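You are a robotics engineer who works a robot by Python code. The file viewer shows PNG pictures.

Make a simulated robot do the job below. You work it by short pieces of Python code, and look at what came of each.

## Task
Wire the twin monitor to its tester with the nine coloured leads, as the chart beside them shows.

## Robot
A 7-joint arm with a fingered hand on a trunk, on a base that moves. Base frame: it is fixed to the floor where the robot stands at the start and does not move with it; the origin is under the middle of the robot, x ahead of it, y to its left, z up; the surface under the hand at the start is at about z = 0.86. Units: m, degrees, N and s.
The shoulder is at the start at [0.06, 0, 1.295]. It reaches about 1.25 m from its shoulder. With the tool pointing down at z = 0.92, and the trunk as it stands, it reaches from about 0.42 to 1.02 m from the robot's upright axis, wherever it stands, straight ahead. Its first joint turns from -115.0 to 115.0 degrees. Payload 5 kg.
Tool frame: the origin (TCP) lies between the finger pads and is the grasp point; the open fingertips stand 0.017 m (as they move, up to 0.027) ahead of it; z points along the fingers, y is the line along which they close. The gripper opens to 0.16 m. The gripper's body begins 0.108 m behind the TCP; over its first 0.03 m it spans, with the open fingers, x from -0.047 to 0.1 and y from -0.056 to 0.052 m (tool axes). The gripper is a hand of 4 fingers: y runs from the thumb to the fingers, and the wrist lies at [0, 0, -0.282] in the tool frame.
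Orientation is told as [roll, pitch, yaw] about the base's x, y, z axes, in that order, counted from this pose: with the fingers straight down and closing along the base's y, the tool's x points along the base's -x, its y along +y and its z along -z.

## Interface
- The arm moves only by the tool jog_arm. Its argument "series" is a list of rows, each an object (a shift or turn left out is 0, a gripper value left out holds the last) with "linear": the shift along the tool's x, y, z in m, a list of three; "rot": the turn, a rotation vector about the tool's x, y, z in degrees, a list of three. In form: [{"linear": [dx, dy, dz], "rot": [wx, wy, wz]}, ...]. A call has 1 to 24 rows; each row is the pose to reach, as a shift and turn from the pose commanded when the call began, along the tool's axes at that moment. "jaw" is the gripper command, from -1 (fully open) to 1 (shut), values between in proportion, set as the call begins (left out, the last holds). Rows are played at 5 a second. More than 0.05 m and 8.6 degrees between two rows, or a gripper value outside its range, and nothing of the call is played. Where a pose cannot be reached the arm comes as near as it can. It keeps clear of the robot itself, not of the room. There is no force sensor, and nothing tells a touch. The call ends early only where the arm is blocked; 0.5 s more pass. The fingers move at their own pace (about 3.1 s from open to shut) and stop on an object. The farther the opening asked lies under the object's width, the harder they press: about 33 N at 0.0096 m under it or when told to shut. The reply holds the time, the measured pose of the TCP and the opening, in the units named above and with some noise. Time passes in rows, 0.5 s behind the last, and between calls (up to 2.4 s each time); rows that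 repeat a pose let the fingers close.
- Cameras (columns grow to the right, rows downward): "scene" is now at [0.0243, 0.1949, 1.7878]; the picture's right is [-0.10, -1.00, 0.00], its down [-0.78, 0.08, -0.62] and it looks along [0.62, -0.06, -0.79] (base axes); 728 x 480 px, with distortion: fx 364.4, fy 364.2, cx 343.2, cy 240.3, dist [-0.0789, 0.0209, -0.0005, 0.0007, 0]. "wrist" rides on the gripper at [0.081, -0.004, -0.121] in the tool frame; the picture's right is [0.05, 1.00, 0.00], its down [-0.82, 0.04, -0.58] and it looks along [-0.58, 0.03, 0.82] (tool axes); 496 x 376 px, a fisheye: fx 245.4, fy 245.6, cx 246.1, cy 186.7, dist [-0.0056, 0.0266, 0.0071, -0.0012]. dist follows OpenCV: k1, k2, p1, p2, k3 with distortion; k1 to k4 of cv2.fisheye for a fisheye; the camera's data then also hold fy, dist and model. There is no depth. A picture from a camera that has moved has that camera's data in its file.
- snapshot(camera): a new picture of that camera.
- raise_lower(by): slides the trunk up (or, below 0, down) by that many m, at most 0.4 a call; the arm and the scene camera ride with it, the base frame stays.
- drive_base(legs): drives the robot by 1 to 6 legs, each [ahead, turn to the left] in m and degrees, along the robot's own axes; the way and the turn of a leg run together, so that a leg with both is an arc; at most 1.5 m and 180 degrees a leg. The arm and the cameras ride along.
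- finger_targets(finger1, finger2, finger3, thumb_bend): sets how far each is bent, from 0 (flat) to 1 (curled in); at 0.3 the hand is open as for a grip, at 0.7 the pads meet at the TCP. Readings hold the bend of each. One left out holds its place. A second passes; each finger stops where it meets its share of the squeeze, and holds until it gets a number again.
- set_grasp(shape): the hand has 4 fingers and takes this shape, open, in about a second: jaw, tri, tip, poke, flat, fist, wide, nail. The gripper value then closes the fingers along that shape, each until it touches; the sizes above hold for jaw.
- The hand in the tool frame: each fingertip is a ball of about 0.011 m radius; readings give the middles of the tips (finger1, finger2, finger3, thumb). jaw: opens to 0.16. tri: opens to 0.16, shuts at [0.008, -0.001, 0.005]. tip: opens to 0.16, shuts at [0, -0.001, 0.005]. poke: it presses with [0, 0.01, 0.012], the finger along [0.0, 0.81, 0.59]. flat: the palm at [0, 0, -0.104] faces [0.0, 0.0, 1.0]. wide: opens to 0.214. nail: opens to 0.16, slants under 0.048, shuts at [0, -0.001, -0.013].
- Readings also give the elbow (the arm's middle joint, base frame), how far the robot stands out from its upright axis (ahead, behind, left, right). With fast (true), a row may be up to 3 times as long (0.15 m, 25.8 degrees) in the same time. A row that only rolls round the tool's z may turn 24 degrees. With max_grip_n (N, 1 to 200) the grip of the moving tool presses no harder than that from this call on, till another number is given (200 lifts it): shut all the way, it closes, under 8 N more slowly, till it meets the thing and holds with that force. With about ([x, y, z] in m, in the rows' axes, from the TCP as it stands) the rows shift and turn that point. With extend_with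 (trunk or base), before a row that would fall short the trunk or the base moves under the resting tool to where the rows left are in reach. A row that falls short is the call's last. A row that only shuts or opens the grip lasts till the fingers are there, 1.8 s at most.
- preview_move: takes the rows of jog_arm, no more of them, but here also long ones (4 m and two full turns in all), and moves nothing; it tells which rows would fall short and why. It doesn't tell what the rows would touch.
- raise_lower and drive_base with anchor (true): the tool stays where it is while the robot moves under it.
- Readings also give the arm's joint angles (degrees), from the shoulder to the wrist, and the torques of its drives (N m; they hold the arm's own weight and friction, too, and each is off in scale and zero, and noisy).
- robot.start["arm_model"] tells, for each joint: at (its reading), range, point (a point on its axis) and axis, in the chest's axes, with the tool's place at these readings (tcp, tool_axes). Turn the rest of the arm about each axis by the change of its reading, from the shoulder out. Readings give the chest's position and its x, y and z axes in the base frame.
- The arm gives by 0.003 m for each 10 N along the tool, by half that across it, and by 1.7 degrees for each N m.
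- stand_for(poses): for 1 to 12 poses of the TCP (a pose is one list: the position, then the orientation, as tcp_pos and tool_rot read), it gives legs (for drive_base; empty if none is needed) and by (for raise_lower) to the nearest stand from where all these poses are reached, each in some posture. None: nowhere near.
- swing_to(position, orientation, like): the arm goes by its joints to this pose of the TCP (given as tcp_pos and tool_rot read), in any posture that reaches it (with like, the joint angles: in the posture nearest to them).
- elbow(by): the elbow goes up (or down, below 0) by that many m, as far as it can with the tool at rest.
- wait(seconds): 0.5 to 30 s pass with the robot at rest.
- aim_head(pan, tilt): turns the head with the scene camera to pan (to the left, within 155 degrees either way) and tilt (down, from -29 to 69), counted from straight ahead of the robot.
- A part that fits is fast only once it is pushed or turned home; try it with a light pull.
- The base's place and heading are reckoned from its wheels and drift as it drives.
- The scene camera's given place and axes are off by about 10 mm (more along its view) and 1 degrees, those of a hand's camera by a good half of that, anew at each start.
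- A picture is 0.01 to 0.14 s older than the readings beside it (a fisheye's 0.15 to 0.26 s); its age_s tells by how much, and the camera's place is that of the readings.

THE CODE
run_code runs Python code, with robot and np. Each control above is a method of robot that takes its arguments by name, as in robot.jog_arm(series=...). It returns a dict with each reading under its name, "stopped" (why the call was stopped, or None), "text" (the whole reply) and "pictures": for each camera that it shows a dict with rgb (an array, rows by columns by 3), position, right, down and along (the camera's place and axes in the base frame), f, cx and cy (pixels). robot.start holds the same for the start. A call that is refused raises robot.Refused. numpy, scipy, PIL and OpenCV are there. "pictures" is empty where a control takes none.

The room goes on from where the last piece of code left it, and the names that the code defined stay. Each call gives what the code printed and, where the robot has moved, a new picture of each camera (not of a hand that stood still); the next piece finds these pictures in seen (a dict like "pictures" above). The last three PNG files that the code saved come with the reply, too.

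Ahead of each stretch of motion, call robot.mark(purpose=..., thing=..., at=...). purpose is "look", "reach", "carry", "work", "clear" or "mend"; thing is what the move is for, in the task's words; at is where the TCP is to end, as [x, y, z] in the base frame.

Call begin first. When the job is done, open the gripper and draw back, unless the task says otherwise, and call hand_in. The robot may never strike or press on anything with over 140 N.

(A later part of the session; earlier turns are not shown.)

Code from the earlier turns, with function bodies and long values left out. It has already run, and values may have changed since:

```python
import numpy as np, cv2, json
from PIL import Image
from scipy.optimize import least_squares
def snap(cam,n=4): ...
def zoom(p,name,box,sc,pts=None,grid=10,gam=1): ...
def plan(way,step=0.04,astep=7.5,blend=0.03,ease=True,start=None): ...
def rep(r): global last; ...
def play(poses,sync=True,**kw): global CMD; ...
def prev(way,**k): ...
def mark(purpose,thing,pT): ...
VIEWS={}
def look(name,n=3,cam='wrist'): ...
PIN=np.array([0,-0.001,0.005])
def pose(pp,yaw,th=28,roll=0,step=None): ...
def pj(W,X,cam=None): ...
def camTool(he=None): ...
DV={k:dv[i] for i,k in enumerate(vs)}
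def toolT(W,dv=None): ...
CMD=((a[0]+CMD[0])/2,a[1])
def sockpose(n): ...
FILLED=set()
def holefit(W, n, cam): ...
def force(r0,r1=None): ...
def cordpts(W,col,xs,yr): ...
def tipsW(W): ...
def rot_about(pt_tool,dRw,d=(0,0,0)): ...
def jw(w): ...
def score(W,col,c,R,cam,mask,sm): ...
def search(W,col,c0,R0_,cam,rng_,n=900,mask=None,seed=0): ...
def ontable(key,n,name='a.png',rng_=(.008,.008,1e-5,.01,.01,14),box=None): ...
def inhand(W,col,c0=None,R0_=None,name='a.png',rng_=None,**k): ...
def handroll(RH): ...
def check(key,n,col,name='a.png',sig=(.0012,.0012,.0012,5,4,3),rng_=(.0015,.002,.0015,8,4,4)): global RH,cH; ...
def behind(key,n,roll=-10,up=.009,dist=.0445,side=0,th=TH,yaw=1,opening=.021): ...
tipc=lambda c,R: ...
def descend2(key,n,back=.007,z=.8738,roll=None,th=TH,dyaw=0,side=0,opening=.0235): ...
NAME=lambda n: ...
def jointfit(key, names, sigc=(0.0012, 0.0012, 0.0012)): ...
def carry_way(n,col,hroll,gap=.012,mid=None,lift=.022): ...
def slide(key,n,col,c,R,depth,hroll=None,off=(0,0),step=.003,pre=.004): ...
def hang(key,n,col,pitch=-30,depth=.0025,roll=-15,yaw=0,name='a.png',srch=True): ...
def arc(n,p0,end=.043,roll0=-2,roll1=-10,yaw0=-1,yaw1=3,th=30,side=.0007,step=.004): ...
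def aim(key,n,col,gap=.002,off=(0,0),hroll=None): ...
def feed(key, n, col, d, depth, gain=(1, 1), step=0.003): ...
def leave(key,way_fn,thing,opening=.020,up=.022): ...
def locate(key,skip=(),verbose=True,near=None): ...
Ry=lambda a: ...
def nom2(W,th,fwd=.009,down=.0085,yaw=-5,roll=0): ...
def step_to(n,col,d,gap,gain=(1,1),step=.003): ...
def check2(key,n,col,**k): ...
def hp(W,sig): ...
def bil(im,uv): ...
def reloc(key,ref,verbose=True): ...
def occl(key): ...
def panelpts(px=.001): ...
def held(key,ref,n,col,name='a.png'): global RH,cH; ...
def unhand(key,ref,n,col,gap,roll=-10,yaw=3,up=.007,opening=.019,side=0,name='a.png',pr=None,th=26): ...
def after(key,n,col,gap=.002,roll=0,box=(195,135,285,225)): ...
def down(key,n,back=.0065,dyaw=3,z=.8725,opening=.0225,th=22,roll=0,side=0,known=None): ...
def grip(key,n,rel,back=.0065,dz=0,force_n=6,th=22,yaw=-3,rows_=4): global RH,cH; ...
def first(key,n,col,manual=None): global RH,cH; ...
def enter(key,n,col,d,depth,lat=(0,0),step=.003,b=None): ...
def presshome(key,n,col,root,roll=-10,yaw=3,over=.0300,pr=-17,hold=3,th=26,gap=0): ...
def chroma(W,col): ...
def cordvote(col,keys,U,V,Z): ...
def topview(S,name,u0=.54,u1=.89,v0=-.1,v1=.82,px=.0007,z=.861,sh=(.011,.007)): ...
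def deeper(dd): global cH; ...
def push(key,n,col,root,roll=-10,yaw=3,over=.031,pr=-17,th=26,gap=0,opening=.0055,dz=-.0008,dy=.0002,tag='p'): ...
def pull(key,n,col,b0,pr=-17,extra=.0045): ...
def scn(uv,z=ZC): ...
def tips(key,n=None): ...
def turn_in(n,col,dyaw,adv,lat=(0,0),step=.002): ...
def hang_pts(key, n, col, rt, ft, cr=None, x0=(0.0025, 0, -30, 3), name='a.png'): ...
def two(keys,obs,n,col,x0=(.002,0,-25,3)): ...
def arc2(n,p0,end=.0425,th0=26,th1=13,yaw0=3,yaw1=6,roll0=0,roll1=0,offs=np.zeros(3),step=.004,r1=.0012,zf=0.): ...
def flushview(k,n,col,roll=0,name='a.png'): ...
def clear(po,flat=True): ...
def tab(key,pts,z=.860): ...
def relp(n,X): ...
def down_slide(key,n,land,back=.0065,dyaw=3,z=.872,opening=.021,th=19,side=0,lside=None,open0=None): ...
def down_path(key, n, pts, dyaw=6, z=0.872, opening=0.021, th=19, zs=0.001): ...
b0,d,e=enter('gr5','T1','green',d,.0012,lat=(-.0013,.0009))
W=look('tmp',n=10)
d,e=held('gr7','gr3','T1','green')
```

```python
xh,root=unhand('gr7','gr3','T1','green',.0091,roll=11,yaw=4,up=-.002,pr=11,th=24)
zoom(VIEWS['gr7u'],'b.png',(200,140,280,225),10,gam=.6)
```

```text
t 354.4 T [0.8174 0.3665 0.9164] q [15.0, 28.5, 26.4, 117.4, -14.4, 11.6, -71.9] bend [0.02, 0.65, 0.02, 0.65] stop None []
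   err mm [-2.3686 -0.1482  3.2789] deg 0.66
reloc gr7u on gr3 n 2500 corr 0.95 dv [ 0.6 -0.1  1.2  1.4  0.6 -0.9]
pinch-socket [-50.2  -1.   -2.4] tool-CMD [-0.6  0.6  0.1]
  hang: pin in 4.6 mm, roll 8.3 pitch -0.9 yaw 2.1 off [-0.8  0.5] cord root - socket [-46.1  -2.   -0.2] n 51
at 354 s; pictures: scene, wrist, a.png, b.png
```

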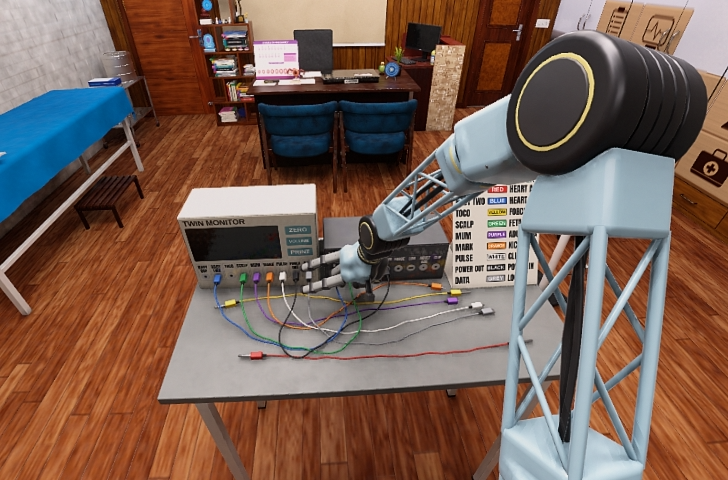

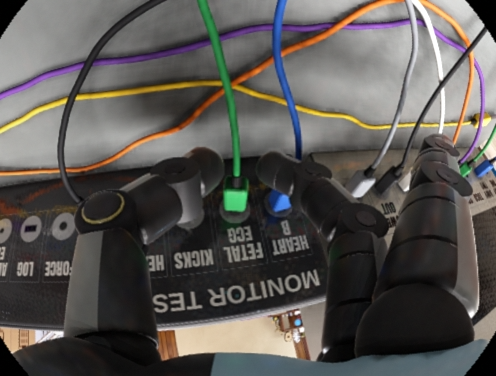

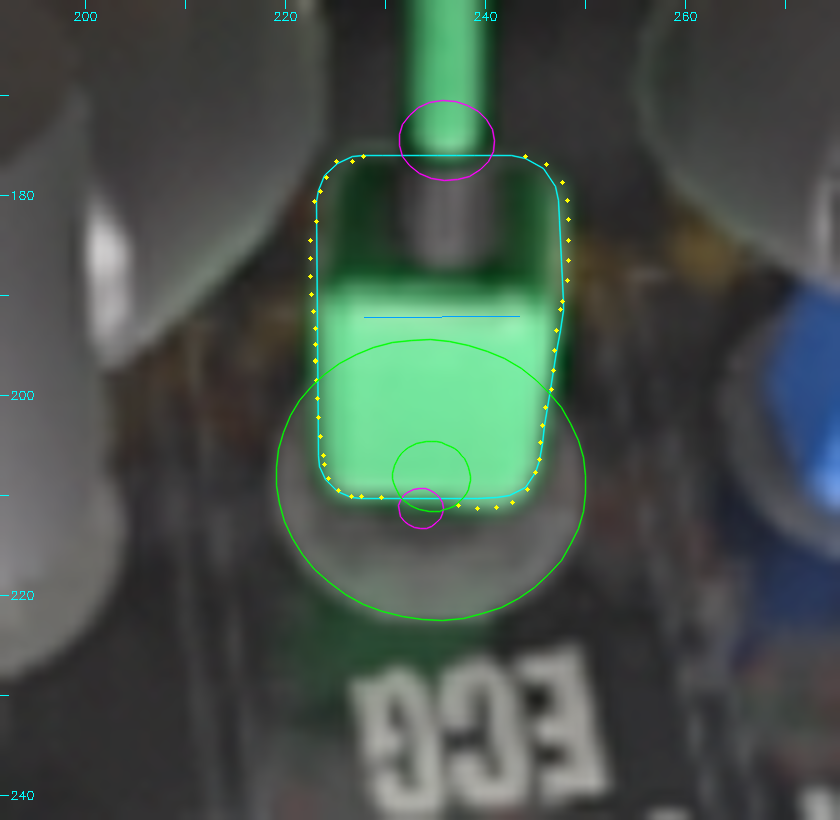

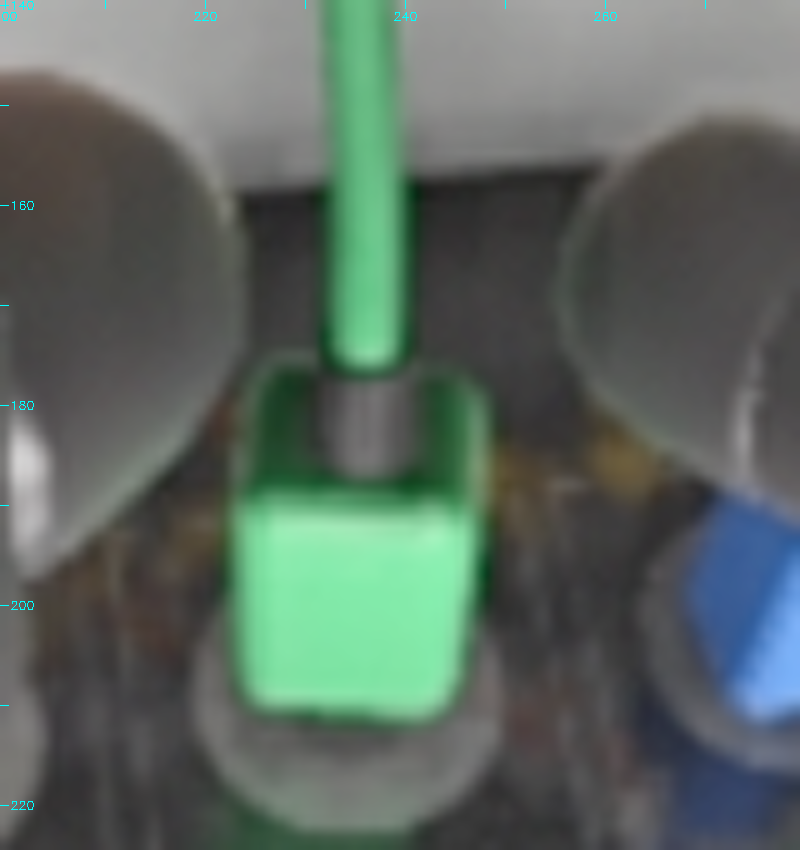

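```python
xh,root=hang_pts('gr7u','T1','green',(235.3,189.9),(234.3,210.6),(236,176),x0=(.007,11,-4,1.5),name='b.png')
b0=push('gr7u','T1','green',root,roll=11,yaw=4,pr=10,th=24,over=.0295,dz=-.001,dy=0); tips('gr7up','T1')
```

```text
hang: pin in 6.8 mm, roll 11.7 pitch -4.3 yaw 2.2 off [-0.1 -0.1] cord root - socket [-43.8  -1.4  -3.4] res [-0.   0.4  0.3 -0.  -0.1  0.2 -0.   0.1 -0.2 -0.1 -0.  -0.9]
t 356.9 T [0.8329 0.3688 0.9149] q [15.0, 30.0, 26.7, 114.7, -14.6, 13.5, -72.4] bend [0.01, 0.67, 0.03, 0.69] stop None []
   err mm [-7.0397  0.9569  0.339 ] deg 0.46
   force on hand (u,v,z) N [-20.6  -2.4   4.9]
   tool-CMD [-6.6  0.7 -0.8] pinch-socket [-36.1   0.4  -1.9] tips 31.9
   gr7up front face (in,left,up) [-5.7  1.1  0. ] rpy [ 9.4  1.  -3.7]
tips T [[0.7908, 0.4878, 0.9405], [0.8355, 0.3855, 0.9105], [0.8473, 0.4843, 0.9599], [0.8361, 0.3537, 0.9067]] hand ypr [ 18.7 -52.5 -10.7]
ball surface to panel mm [70.7 25.1 14.2 24.2]
at 357 s; pictures: scene, wrist, b.png, a.png
```

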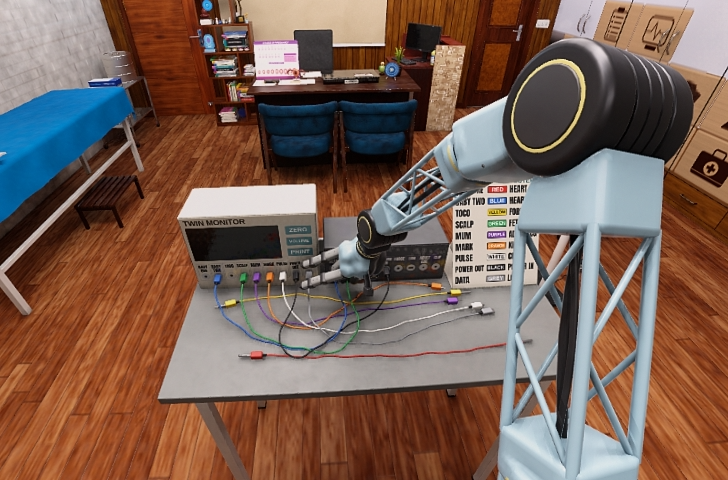

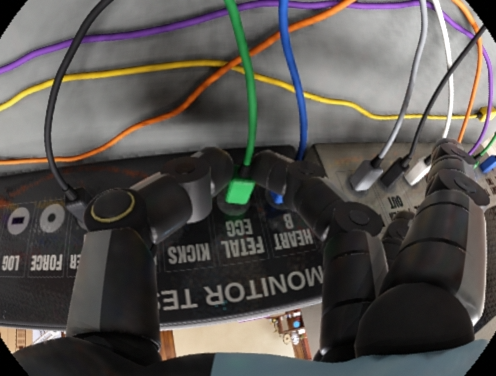

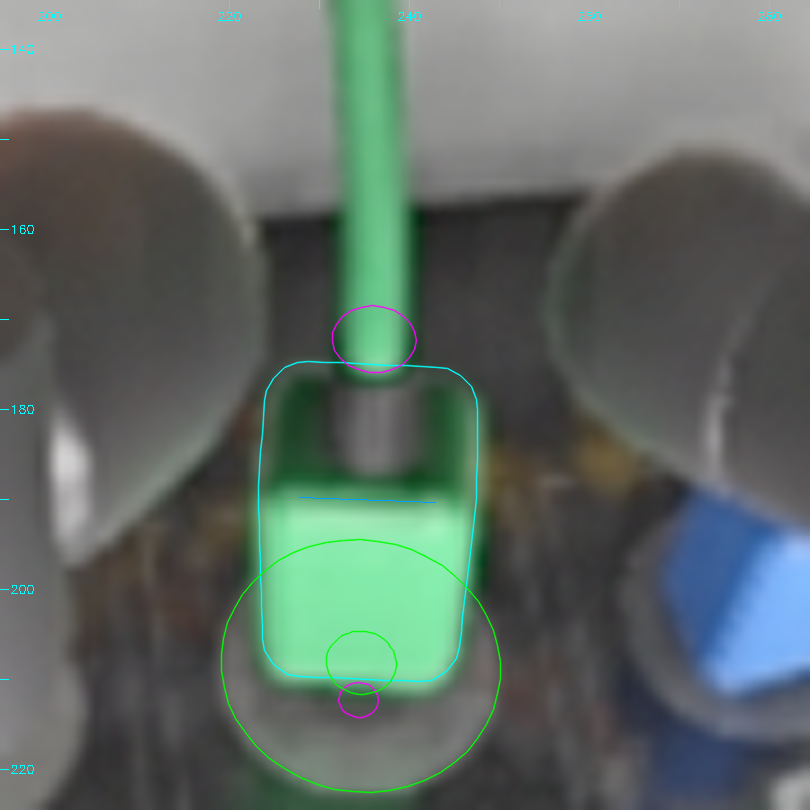

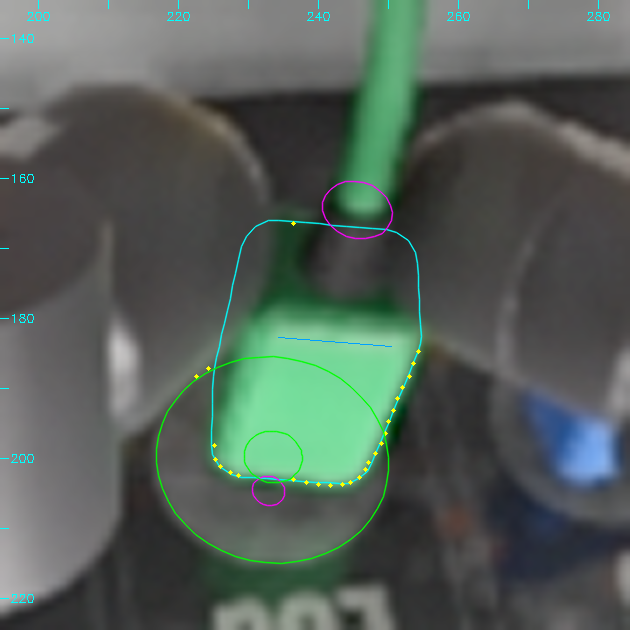

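```python
mark('mend','green lead, tester plug',CMD[0]+[-.0145,0,0])
play([(CMD[0]+v,CMD[1]) for v in np.array([[-.005,0,0],[-.010,0,0],[-.0145,.0003,-.0003]])],sync=False,jaw=jw(.0095),max_grip_n=7); force(b0)
W=look('gr8'); reloc('gr8','gr3'); a=toolT(W,DV['gr8']); s,_=sockpose('T1'); print('pinch',((a[0]+a[1]@PIN-s)*1000).round(1),'tool-CMD',((a[0]-CMD[0])*1000).round(1))
xh,root=hang('gr8','T1','green',pitch=-3,depth=.008,roll=10,yaw=-2,name='a.png'); tips('gr8','T1'); print(last['fingertips'])
zoom(W,'b.png',(200,140,280,225),10,gam=.6)
```

```text
t 358.0 T [0.8252 0.3687 0.9165] q [14.5, 28.9, 26.2, 116.5, -14.6, 12.1, -71.6] bend [0.01, 0.69, 0.03, 0.68] stop None []
   err mm [-0.2354  0.5316  2.239 ] deg 0.73
   force on hand (u,v,z) N [ 0.9 -1.  -1. ]
reloc gr8 on gr3 n 2500 corr 0.95 dv [-0.1 -0.4  1.   0.6  0.9  1.8]
pinch [-44.6   0.8  -1.9] tool-CMD [-0.6  0.9 -0.5]
  hang: pin in 10.3 mm, roll 8.3 pitch -3.6 yaw -1.2 off [-0.1  0. ] cord root - socket [-40.4   1.1  -2.5] n 36
tips T [[0.7829, 0.4885, 0.9403], [0.8259, 0.3819, 0.9123], [0.8392, 0.4846, 0.9603], [0.8276, 0.3528, 0.9069]] hand ypr [ 19.  -52.9 -11.3]
ball surface to panel mm [78.6 34.7 22.3 32.7]
[[0.0295, 0.125, -0.0157], [-0.0002, 0.0123, 0.0044], [-0.0301, 0.1212, -0.0118], [-0.0001, -0.0174, 0.0039]]
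at 358 s; pictures: scene, wrist, a.png, b.png
```

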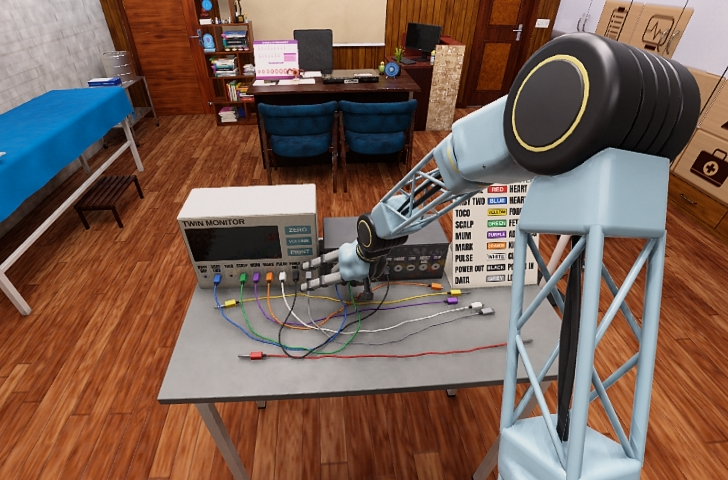

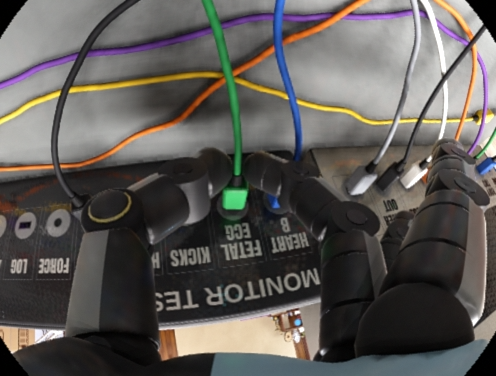

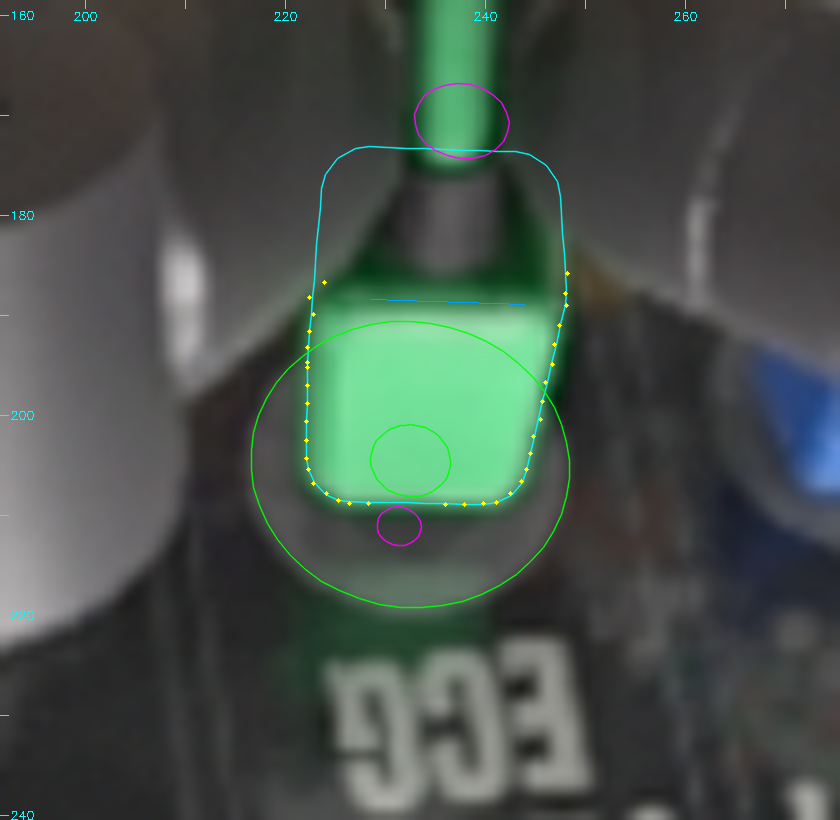

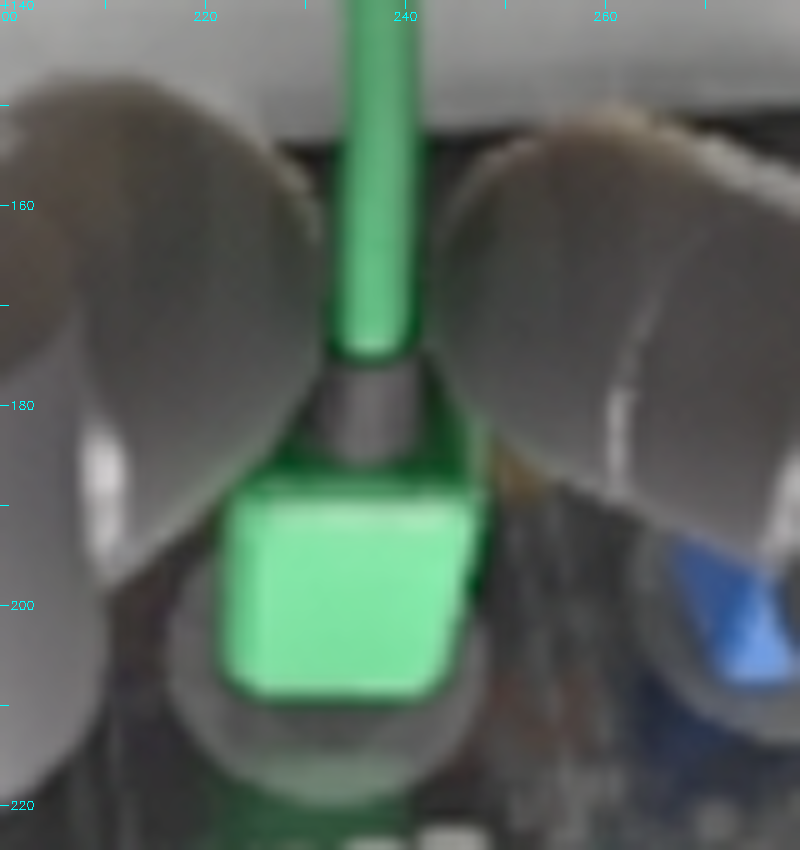

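```python
def joint_from_cap(key,px,xp=.011):
    W=VIEWS[key]; f=lambda x:pj(W,np.array([xp,x[0],x[1]]),camTool())[0]-px
    z=least_squares(f,[.03,0],x_scale=.01).x; return np.array([0,z[0],z[1]])
zoom(VIEWS['gr7up'],'a.png',(150,130,360,240),6,gam=.5); zoom(VIEWS['gr8'],'b.png',(150,130,360,240),6,gam=.5)
```

```text
at 358 s; pictures: a.png, b.png
```

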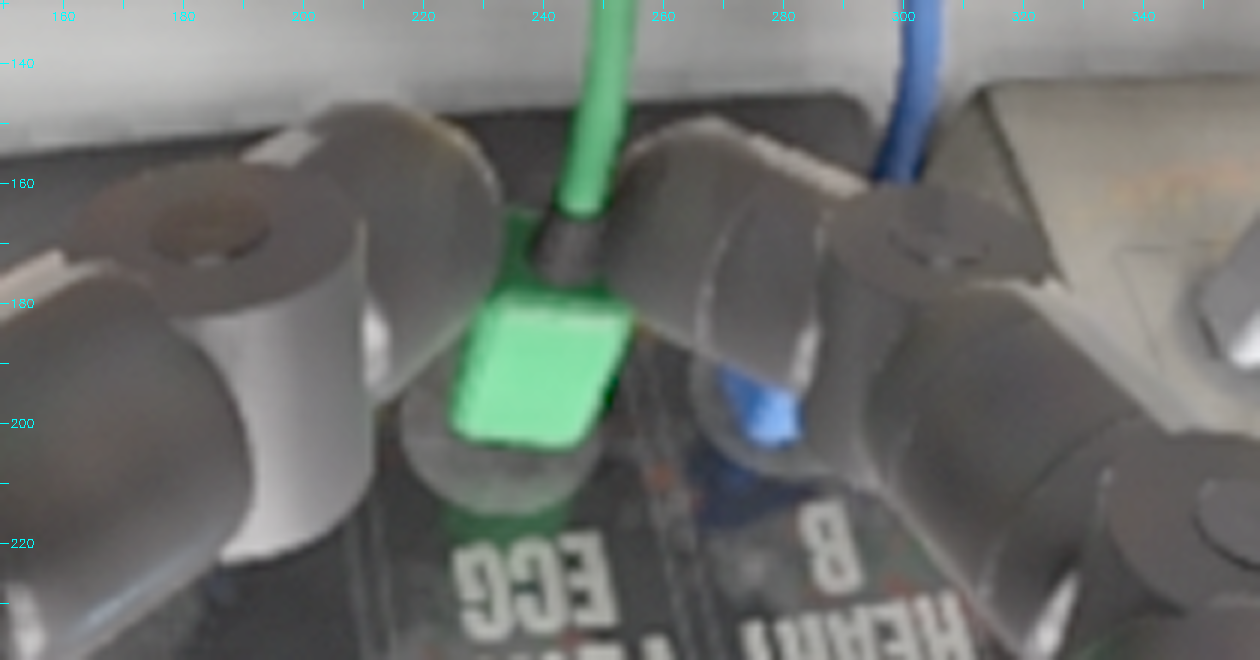

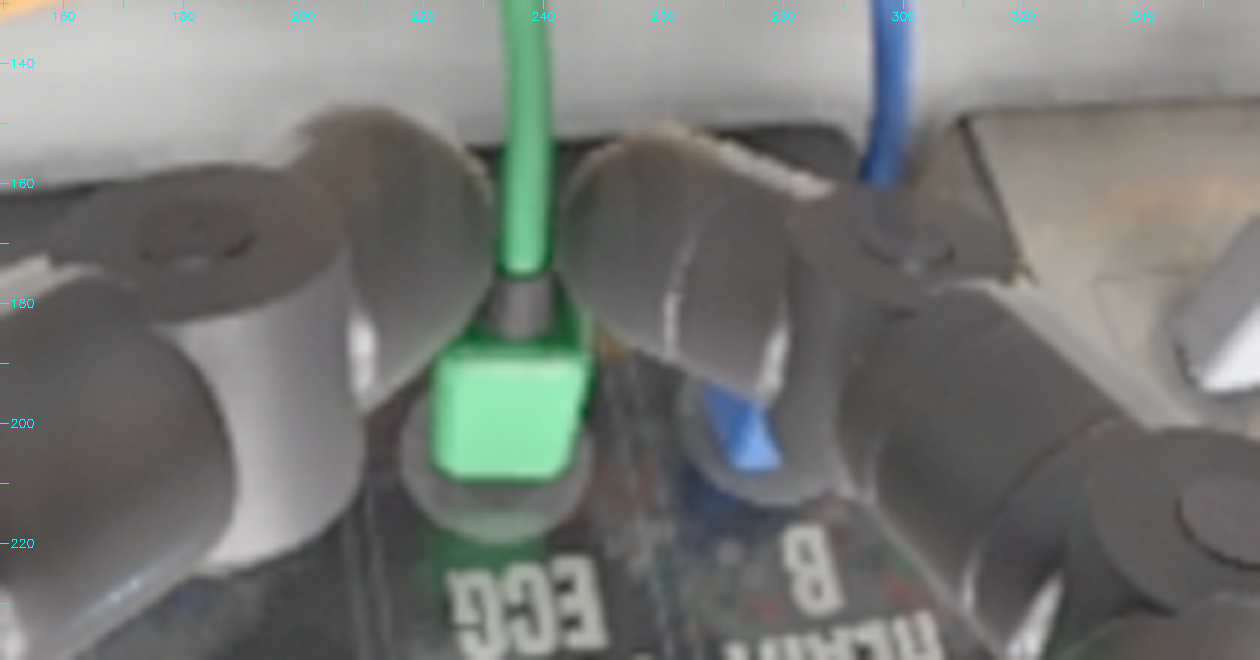

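```python
for k,pf,pt in[('gr7up',(306,168.5),(184.5,167.5)),('gr8',(300.5,169.5),(182.5,167.5))]:
    a=toolT(VIEWS[k],DV[k]); s0,_=sockpose('T0')
    for xp in(.011,.014):
        J=joint_from_cap(k,pf,xp); Jt=joint_from_cap(k,pt,xp+.002); print(k,xp,'finger joint tool',J.round(4),'rel. T0',((a[0]+a[1]@J-s0)*1000).round(1),'thumb joint',Jt.round(4))
    T=np.array(VIEWS[k]['rd']['fingertips']); print('  tip',((a[0]+a[1]@T[1]-s0)*1000).round(1),T[1],T[3])
```

```text
gr7up 0.011 finger joint tool [ 0.      0.0357 -0.0103] rel. T0 [-45.2  -3.   19. ] thumb joint [ 0.     -0.0277 -0.0163]
gr7up 0.014 finger joint tool [ 0.      0.0341 -0.0153] rel. T0 [-47.   -5.6  23.2] thumb joint [ 0.     -0.0264 -0.0212]
  tip [-36.3 -18.7  -0.5] [-0.0006  0.0158  0.0073] [ 0.0001 -0.0161  0.0043]
gr8 0.011 finger joint tool [ 0.      0.0323 -0.0116] rel. T0 [-53.9  -6.1  19.5] thumb joint [ 0.     -0.0287 -0.0163]
gr8 0.014 finger joint tool [ 0.      0.0309 -0.0166] rel. T0 [-55.8  -8.5  23.6] thumb joint [ 0.     -0.0274 -0.0212]
  tip [-45.9 -22.3   1.3] [-0.0002  0.0123  0.0044] [-0.0001 -0.0174  0.0039]
at 358 s; pictures: none, as the robot has not moved
```

```python
def guided(key,n,col,root,roll,yaw,th,over=.030,dz=-.0008,dy=.0003,pr=None,tag='g',f=6,jwv=.002):
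    s,Rs_=sockpose(n); a=toolT(VIEWS[key],DV[key]); dfl=(a[0]-CMD[0])*.7; nm=col+' lead, '+('monitor' if n[0]=='M' else 'tester')+' plug'; b0=last
    q=root+[-.0015,0,0]-dfl; d=s+[-over,dy,dz]-dfl*[0,1,1]; mid=np.r_[root[0]+.0008,d[1:]]
    mark('work',nm,pose(d,yaw,th,roll)[0]); w0=pose(q,yaw,th,roll)
    play([w0,w0]+plan([pose(mid,yaw,th,roll,step=.002),pose(d,yaw,th,roll,step=.003)],start=w0,ease=False),sync=False,jaw=jw(jwv),max_grip_n=f); force(b0)
    im=after(key+tag,n,col,gap=0,roll=roll if pr is None else pr); Image.fromarray(im).save('a.png'); return b0
b0=guided('gr8','T1','green',root+[0,-.0005,.0005],13,4,24,over=.030,pr=10); tips('gr8g','T1')
```

```text
t 359.9 T [0.8323 0.3674 0.9151] q [17.6, 30.6, 29.2, 114.7, -13.7, 13.7, -73.2] bend [0.22, 0.69, 0.24, 0.7] stop None []
   err mm [-7.1134 -0.3483 -0.0984] deg 0.34
   force on hand (u,v,z) N [-21.4  -4.9   4.2]
   tool-CMD [-6.3 -0.4 -1.2] pinch-socket [-36.4  -0.7  -1.6] tips 24.1
   gr8g front face (in,left,up) [ 1.8  0.9 -0.1] rpy [11.5  0.3  0.2]
tips T [[0.8001, 0.4659, 0.9217], [0.8353, 0.3805, 0.9111], [0.8555, 0.4634, 0.9447], [0.8354, 0.3565, 0.9077]] hand ypr [ 21.  -51.8 -13. ]
ball surface to panel mm [61.2 25.3  5.9 24.9]
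at 360 s; pictures: scene, wrist, a.png
```

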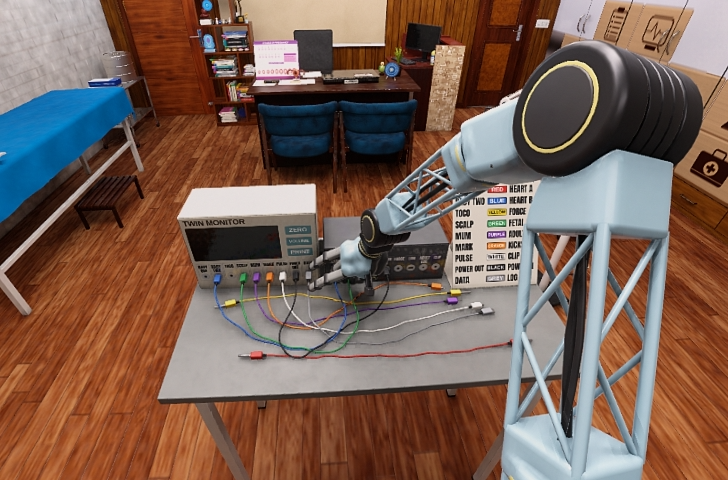

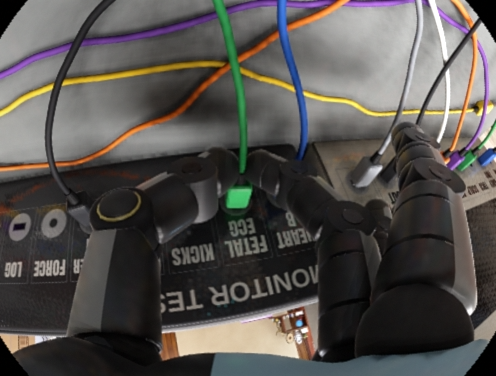

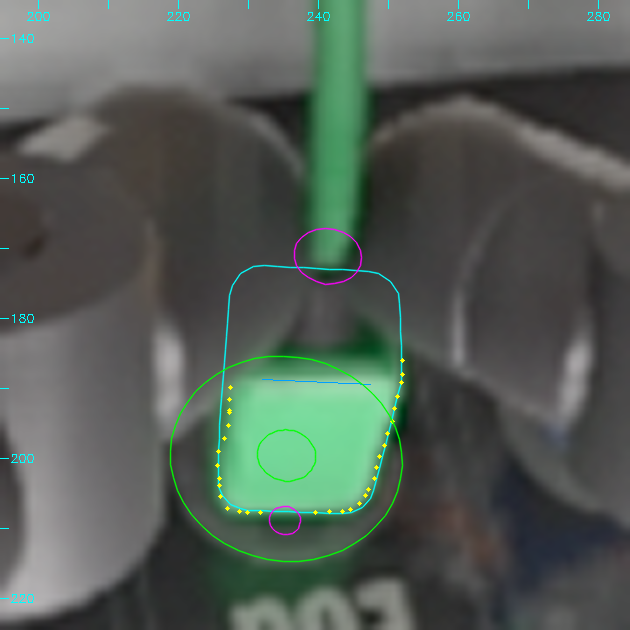

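```python
F=pull('gr8g','T1','green',b0,pr=11,extra=.0042)
S=snap('scene',8); topview(S,'b.png')
```

```text
t 360.8 T [0.8293 0.3692 0.9155] q [17.5, 30.1, 29.1, 115.6, -13.8, 12.6, -73.0] bend [0.27, 0.7, 0.27, 0.7] stop None []
   err mm [0.3692 1.4081 0.3016] deg 0.48
   force on hand (u,v,z) N [ 5.4  0.7 -0.9]
   tool-CMD [ 2.6  0.3 -0.9] pinch-socket [-37.9  -0.1  -1.3] tips 23.7
   gr8gq front face (in,left,up) [ 1.6  0.7 -0.1] rpy [11.   0.5 -0.7]
at 361 s; pictures: scene, wrist, a.png, b.png
```

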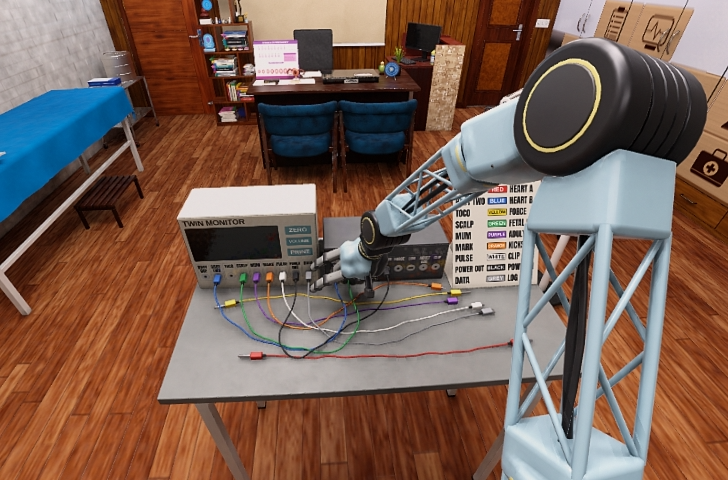

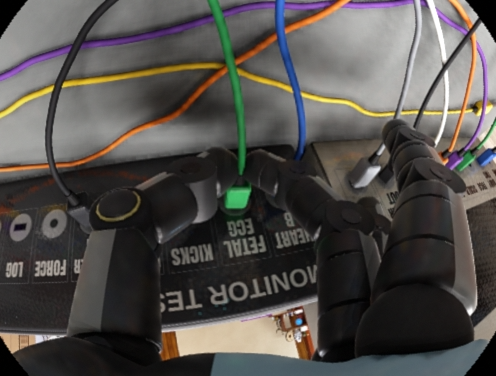

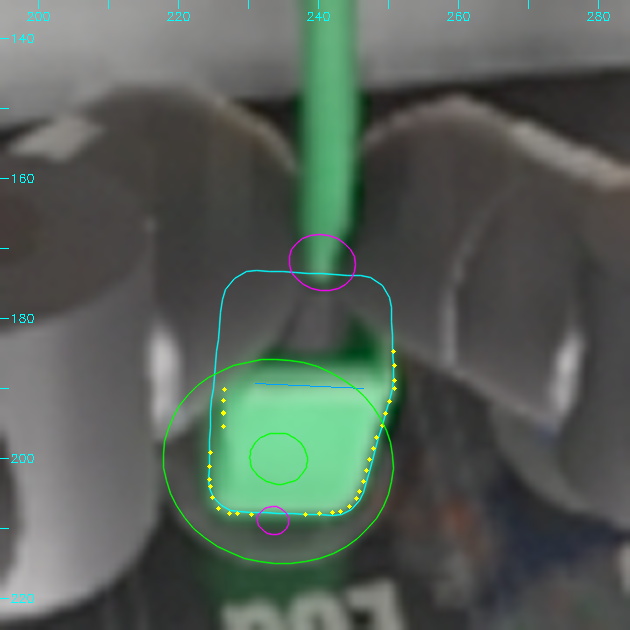

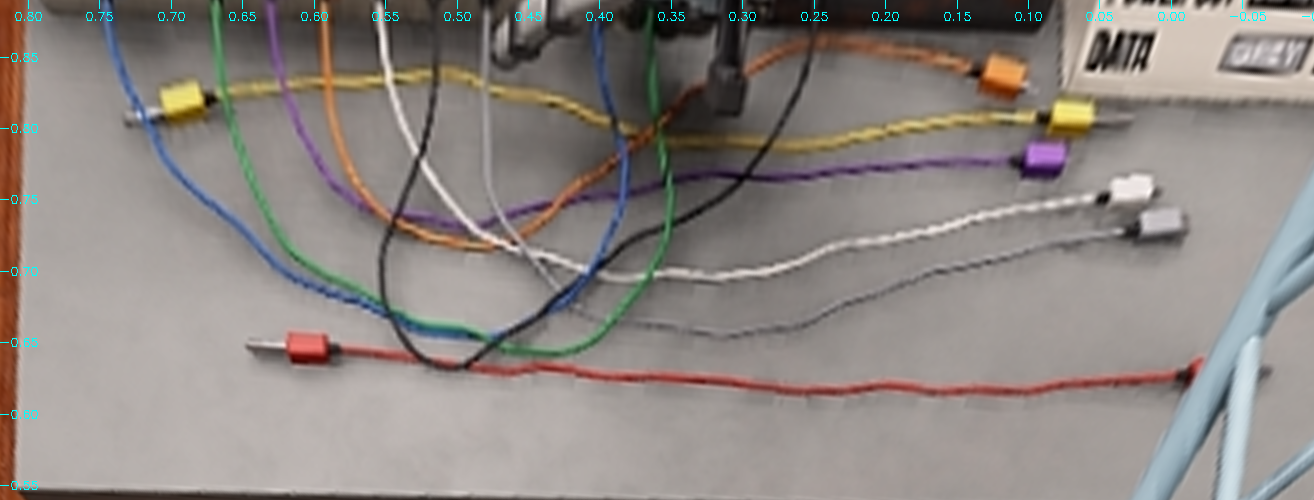

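```python
FILLED.add('T1')
for k,W in VIEWS.items():
    if 'rd' in W:
        T=np.array(W['rd']['fingertips']); 
        if T[1,1]-T[3,1]>.05: print(k,round(T[3,1]*1000,1),end='; ')
st=robot.start; print(st['fingertips'],st['pictures'].keys())
Image.fromarray(np.hstack([zoom(st['pictures']['wrist'],None,(0,100,260,376),3,gam=.6,grid=10),zoom(VIEWS['gr1'],None,(0,100,260,376),3,gam=.6,grid=10)])).save('a.png')
```

```text
t1 -28.8; m1 -28.8; g10 -28.8; g11 -28.0; g17 -32.7; g21 -23.2; g22 -23.2; k7 -26.3; o2 -28.6; o3 -27.1; o4 -27.1; o5 -29.0; [[0.0298, 0.0899, 0.0065], [-0.0004, 0.0901, 0.0067], [-0.0291, 0.0902, 0.0071], [0.0001, -0.0922, 0.0039]] dict_keys(['scene', 'wrist'])
at 361 s; pictures: a.png
```

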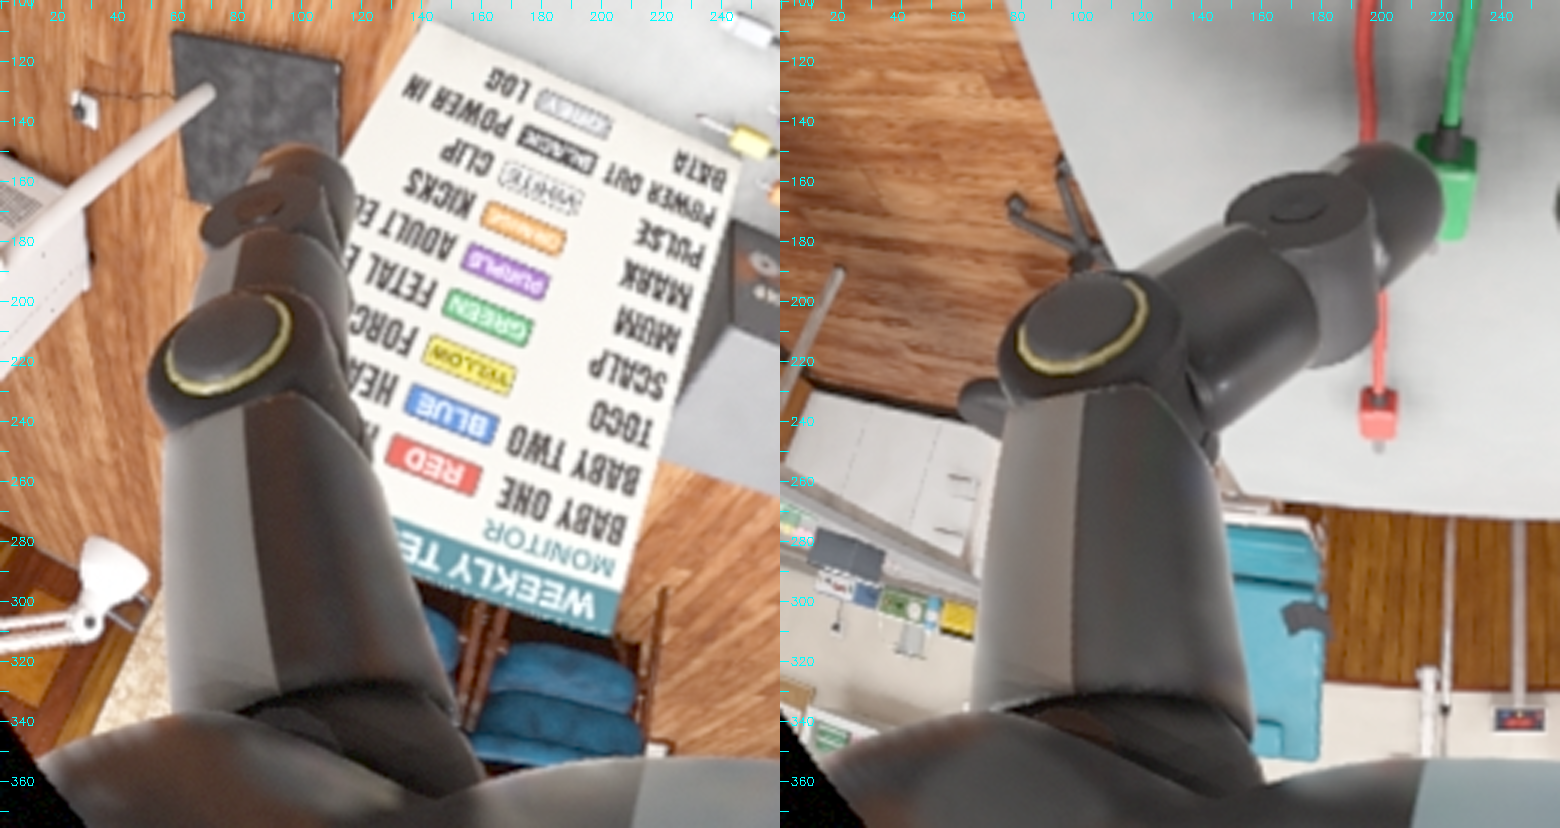

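```python
for xp in(.012,.016):
    print(xp,'open big',joint_from_cap('gr1',(76,213),xp).round(4),'knuckle',joint_from_cap('gr1',(86,169.5),xp).round(4),' near shut big',joint_from_cap('gr1',(101,208),xp).round(4),'knuckle',joint_from_cap('gr1',(172,168.5),xp).round(4))
print('outline', [joint_from_cap('gr1',q,.008).round(4) for q in[(73,215),(64,320)]],[joint_from_cap('gr1',q,.008).round(4) for q in[(49,228),(57,320)]])
W=VIEWS['gr8gq']; print(last['joint angles'])
```

```text
0.012 open big [ 0.     -0.0717 -0.0534] knuckle [ 0.     -0.0872 -0.0177]  near shut big [ 0.     -0.0601 -0.0489] knuckle [ 0.     -0.0346 -0.0158]
0.016 open big [ 0.     -0.0672 -0.0575] knuckle [ 0.     -0.0818 -0.024 ]  near shut big [ 0.     -0.0563 -0.0533] knuckle [ 0.     -0.0324 -0.0223]
outline [array([ 0.    , -0.0771, -0.0508]), array([ 0.    , -0.0543, -0.0991])] [array([ 0.    , -0.0859, -0.0607]), array([ 0.    , -0.057 , -0.0998])]
[17.5, 30.1, 29.1, 115.6, -13.8, 12.6, -73.0]
at 361 s; pictures: none, as the robot has not moved
```

```python
HP=np.array([[.03,.124,-.015],[-.03,.124,-.015],[.03,.097,.005],[-.03,.097,.005],[-.03,.095,-.045],[-.03,.06,-.08],[0,-.066,-.05],[-.038,.045,-.11],[-.038,-.045,-.11],[0,.02,.006],[0,-.022,.005],[.09,-.045,-.12],[.09,.04,-.12],[0,-.048,-.2],[0,.048,-.2]])
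def clear(po):
    out=[]
    for p,R in po:
        X=p+HP@R.T; X=X[[0,1,4,5,6,7,8,9,10,11,12,13,14]]
        lim=np.where(X[:,1]>.44,.874,np.where(X[:,1]>.08,np.where(X[:,2]>1.02,9,.870),.825+(X[:,2]-.86)*.2)); out.append(((lim-X[:,0]-.012).min(),(X[:,2]-.011).min()))
    out=np.array(out); print('panel clearance mm',(out[:,0]*1000).round().astype(int),'\nlowest',out[:,1].round(3))
WAY=[pose([.78,.42,.96],15,18,4),pose([.765,.60,.965],75,13,0),pose([.778,.682,.945],104,12,0,step=.03),pose([.784,.684,.915],106,12,0,step=.02)]
w=[(CMD[0]+[-.001,0,.022],CMD[1],.012)]+WAY; clear(plan(w)); prev(w)
```

```text
panel clearance mm [20 21 32 52 68 70 63 56 53 49 45 41 38 34 28 23 20 12  6  4] 
lowest [0.898 0.908 0.92  0.934 0.945 0.948 0.949 0.95  0.951 0.951 0.952 0.952 0.953 0.95  0.946 0.941 0.935 0.924 0.909 0.903]
20 rows
every row is in reach
fingertips at the last pose, as now bent (base frame): [[0.902, 0.267, 0.911], [0.99, 0.283, 0.914], [0.912, 0.325, 0.922], [1.013, 0.278, 0.917]]
at 361 s; pictures: scene, wrist
```

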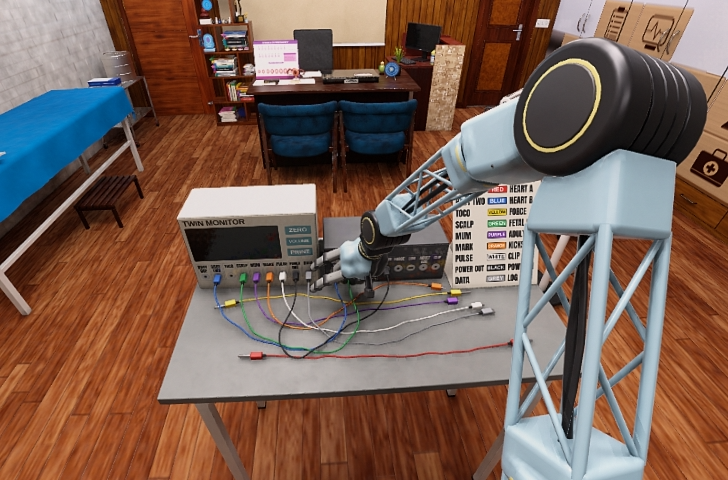

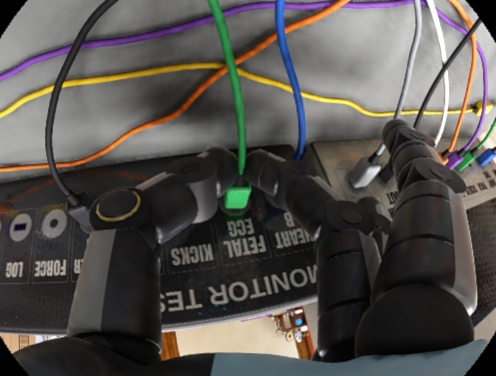

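```python
HP[11]=[.09,-.015,-.12]; HP[12]=[.09,.01,-.12]; HP=np.r_[HP,[[.033,-.04,-.18]]]
def clear(po):
    out=[]
    for p,R in po:
        X=p+np.delete(HP,[2,3],0)@R.T
        lim=np.where(X[:,1]>.44,.874,np.where(X[:,1]>.08,np.where(X[:,2]>1.02,9,.870),.825+(X[:,2]-.86)*.2)); out.append(((lim-X[:,0]-.012).min(),(X[:,2]-.011).min()))
    out=np.array(out); print('panel clearance mm',(out[:,0]*1000).round().astype(int),'\nlowest',out[:,1].round(3))
WAY=[pose([.78,.42,.96],15,18,4),pose([.765,.60,.965],75,13,0),pose([.778,.684,.945],102,10,0,step=.03),pose([.785,.686,.912],104,10,0,step=.02)]
clear(plan([(CMD[0]+[-.001,0,.022],CMD[1],.012)]+WAY))
r=leave('gr8gq',WAY,'yellow lead, monitor plug',opening=.058)
look('y1'); c,R=ontable('y1','yellowL',rng_=(.012,.012,1e-5,.01,.01,10)); tips('y1')
zoom(VIEWS['y1'],'b.png',(60,0,400,260),4,gam=.7)
```

```text
panel clearance mm [20 21 35 56 70 68 61 54 52 47 43 39 36 30 24 20 16 13 12] 
lowest [0.899 0.909 0.922 0.936 0.946 0.949 0.949 0.95  0.951 0.952 0.952 0.953 0.951 0.947 0.941 0.935 0.923 0.906 0.9  ]
20 rows
t 365.4 T [0.7835 0.6859 0.9183] q [-0.7, 52.5, 51.3, 83.7, -35.3, 57.6, -137.6] bend [0.02, 0.56, 0.01, 0.56] stop None []
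   err mm [-0.716   1.0203  1.376 ] deg 0.24
fit yellow n 48 res 0.38 d mm [ 1.4 -0.1 -0.4] deg [-2.7 -0.4  0.2] tip sd [0.4 0.4 0.9]
   yellowL [0.8117 0.6937 0.8645] 104.3 pinch [0.7854 0.6885 0.9117] tool-CMD [ 0.4  2.5 -0.3] 0.41
tips T [[0.6713, 0.6276, 0.9255], [0.7454, 0.6788, 0.9114], [0.6568, 0.6843, 0.9359], [0.825, 0.6982, 0.9124]] hand ypr [ -0.3 -39.9 103.9]
at 365 s; pictures: scene, wrist, a.png, b.png
```

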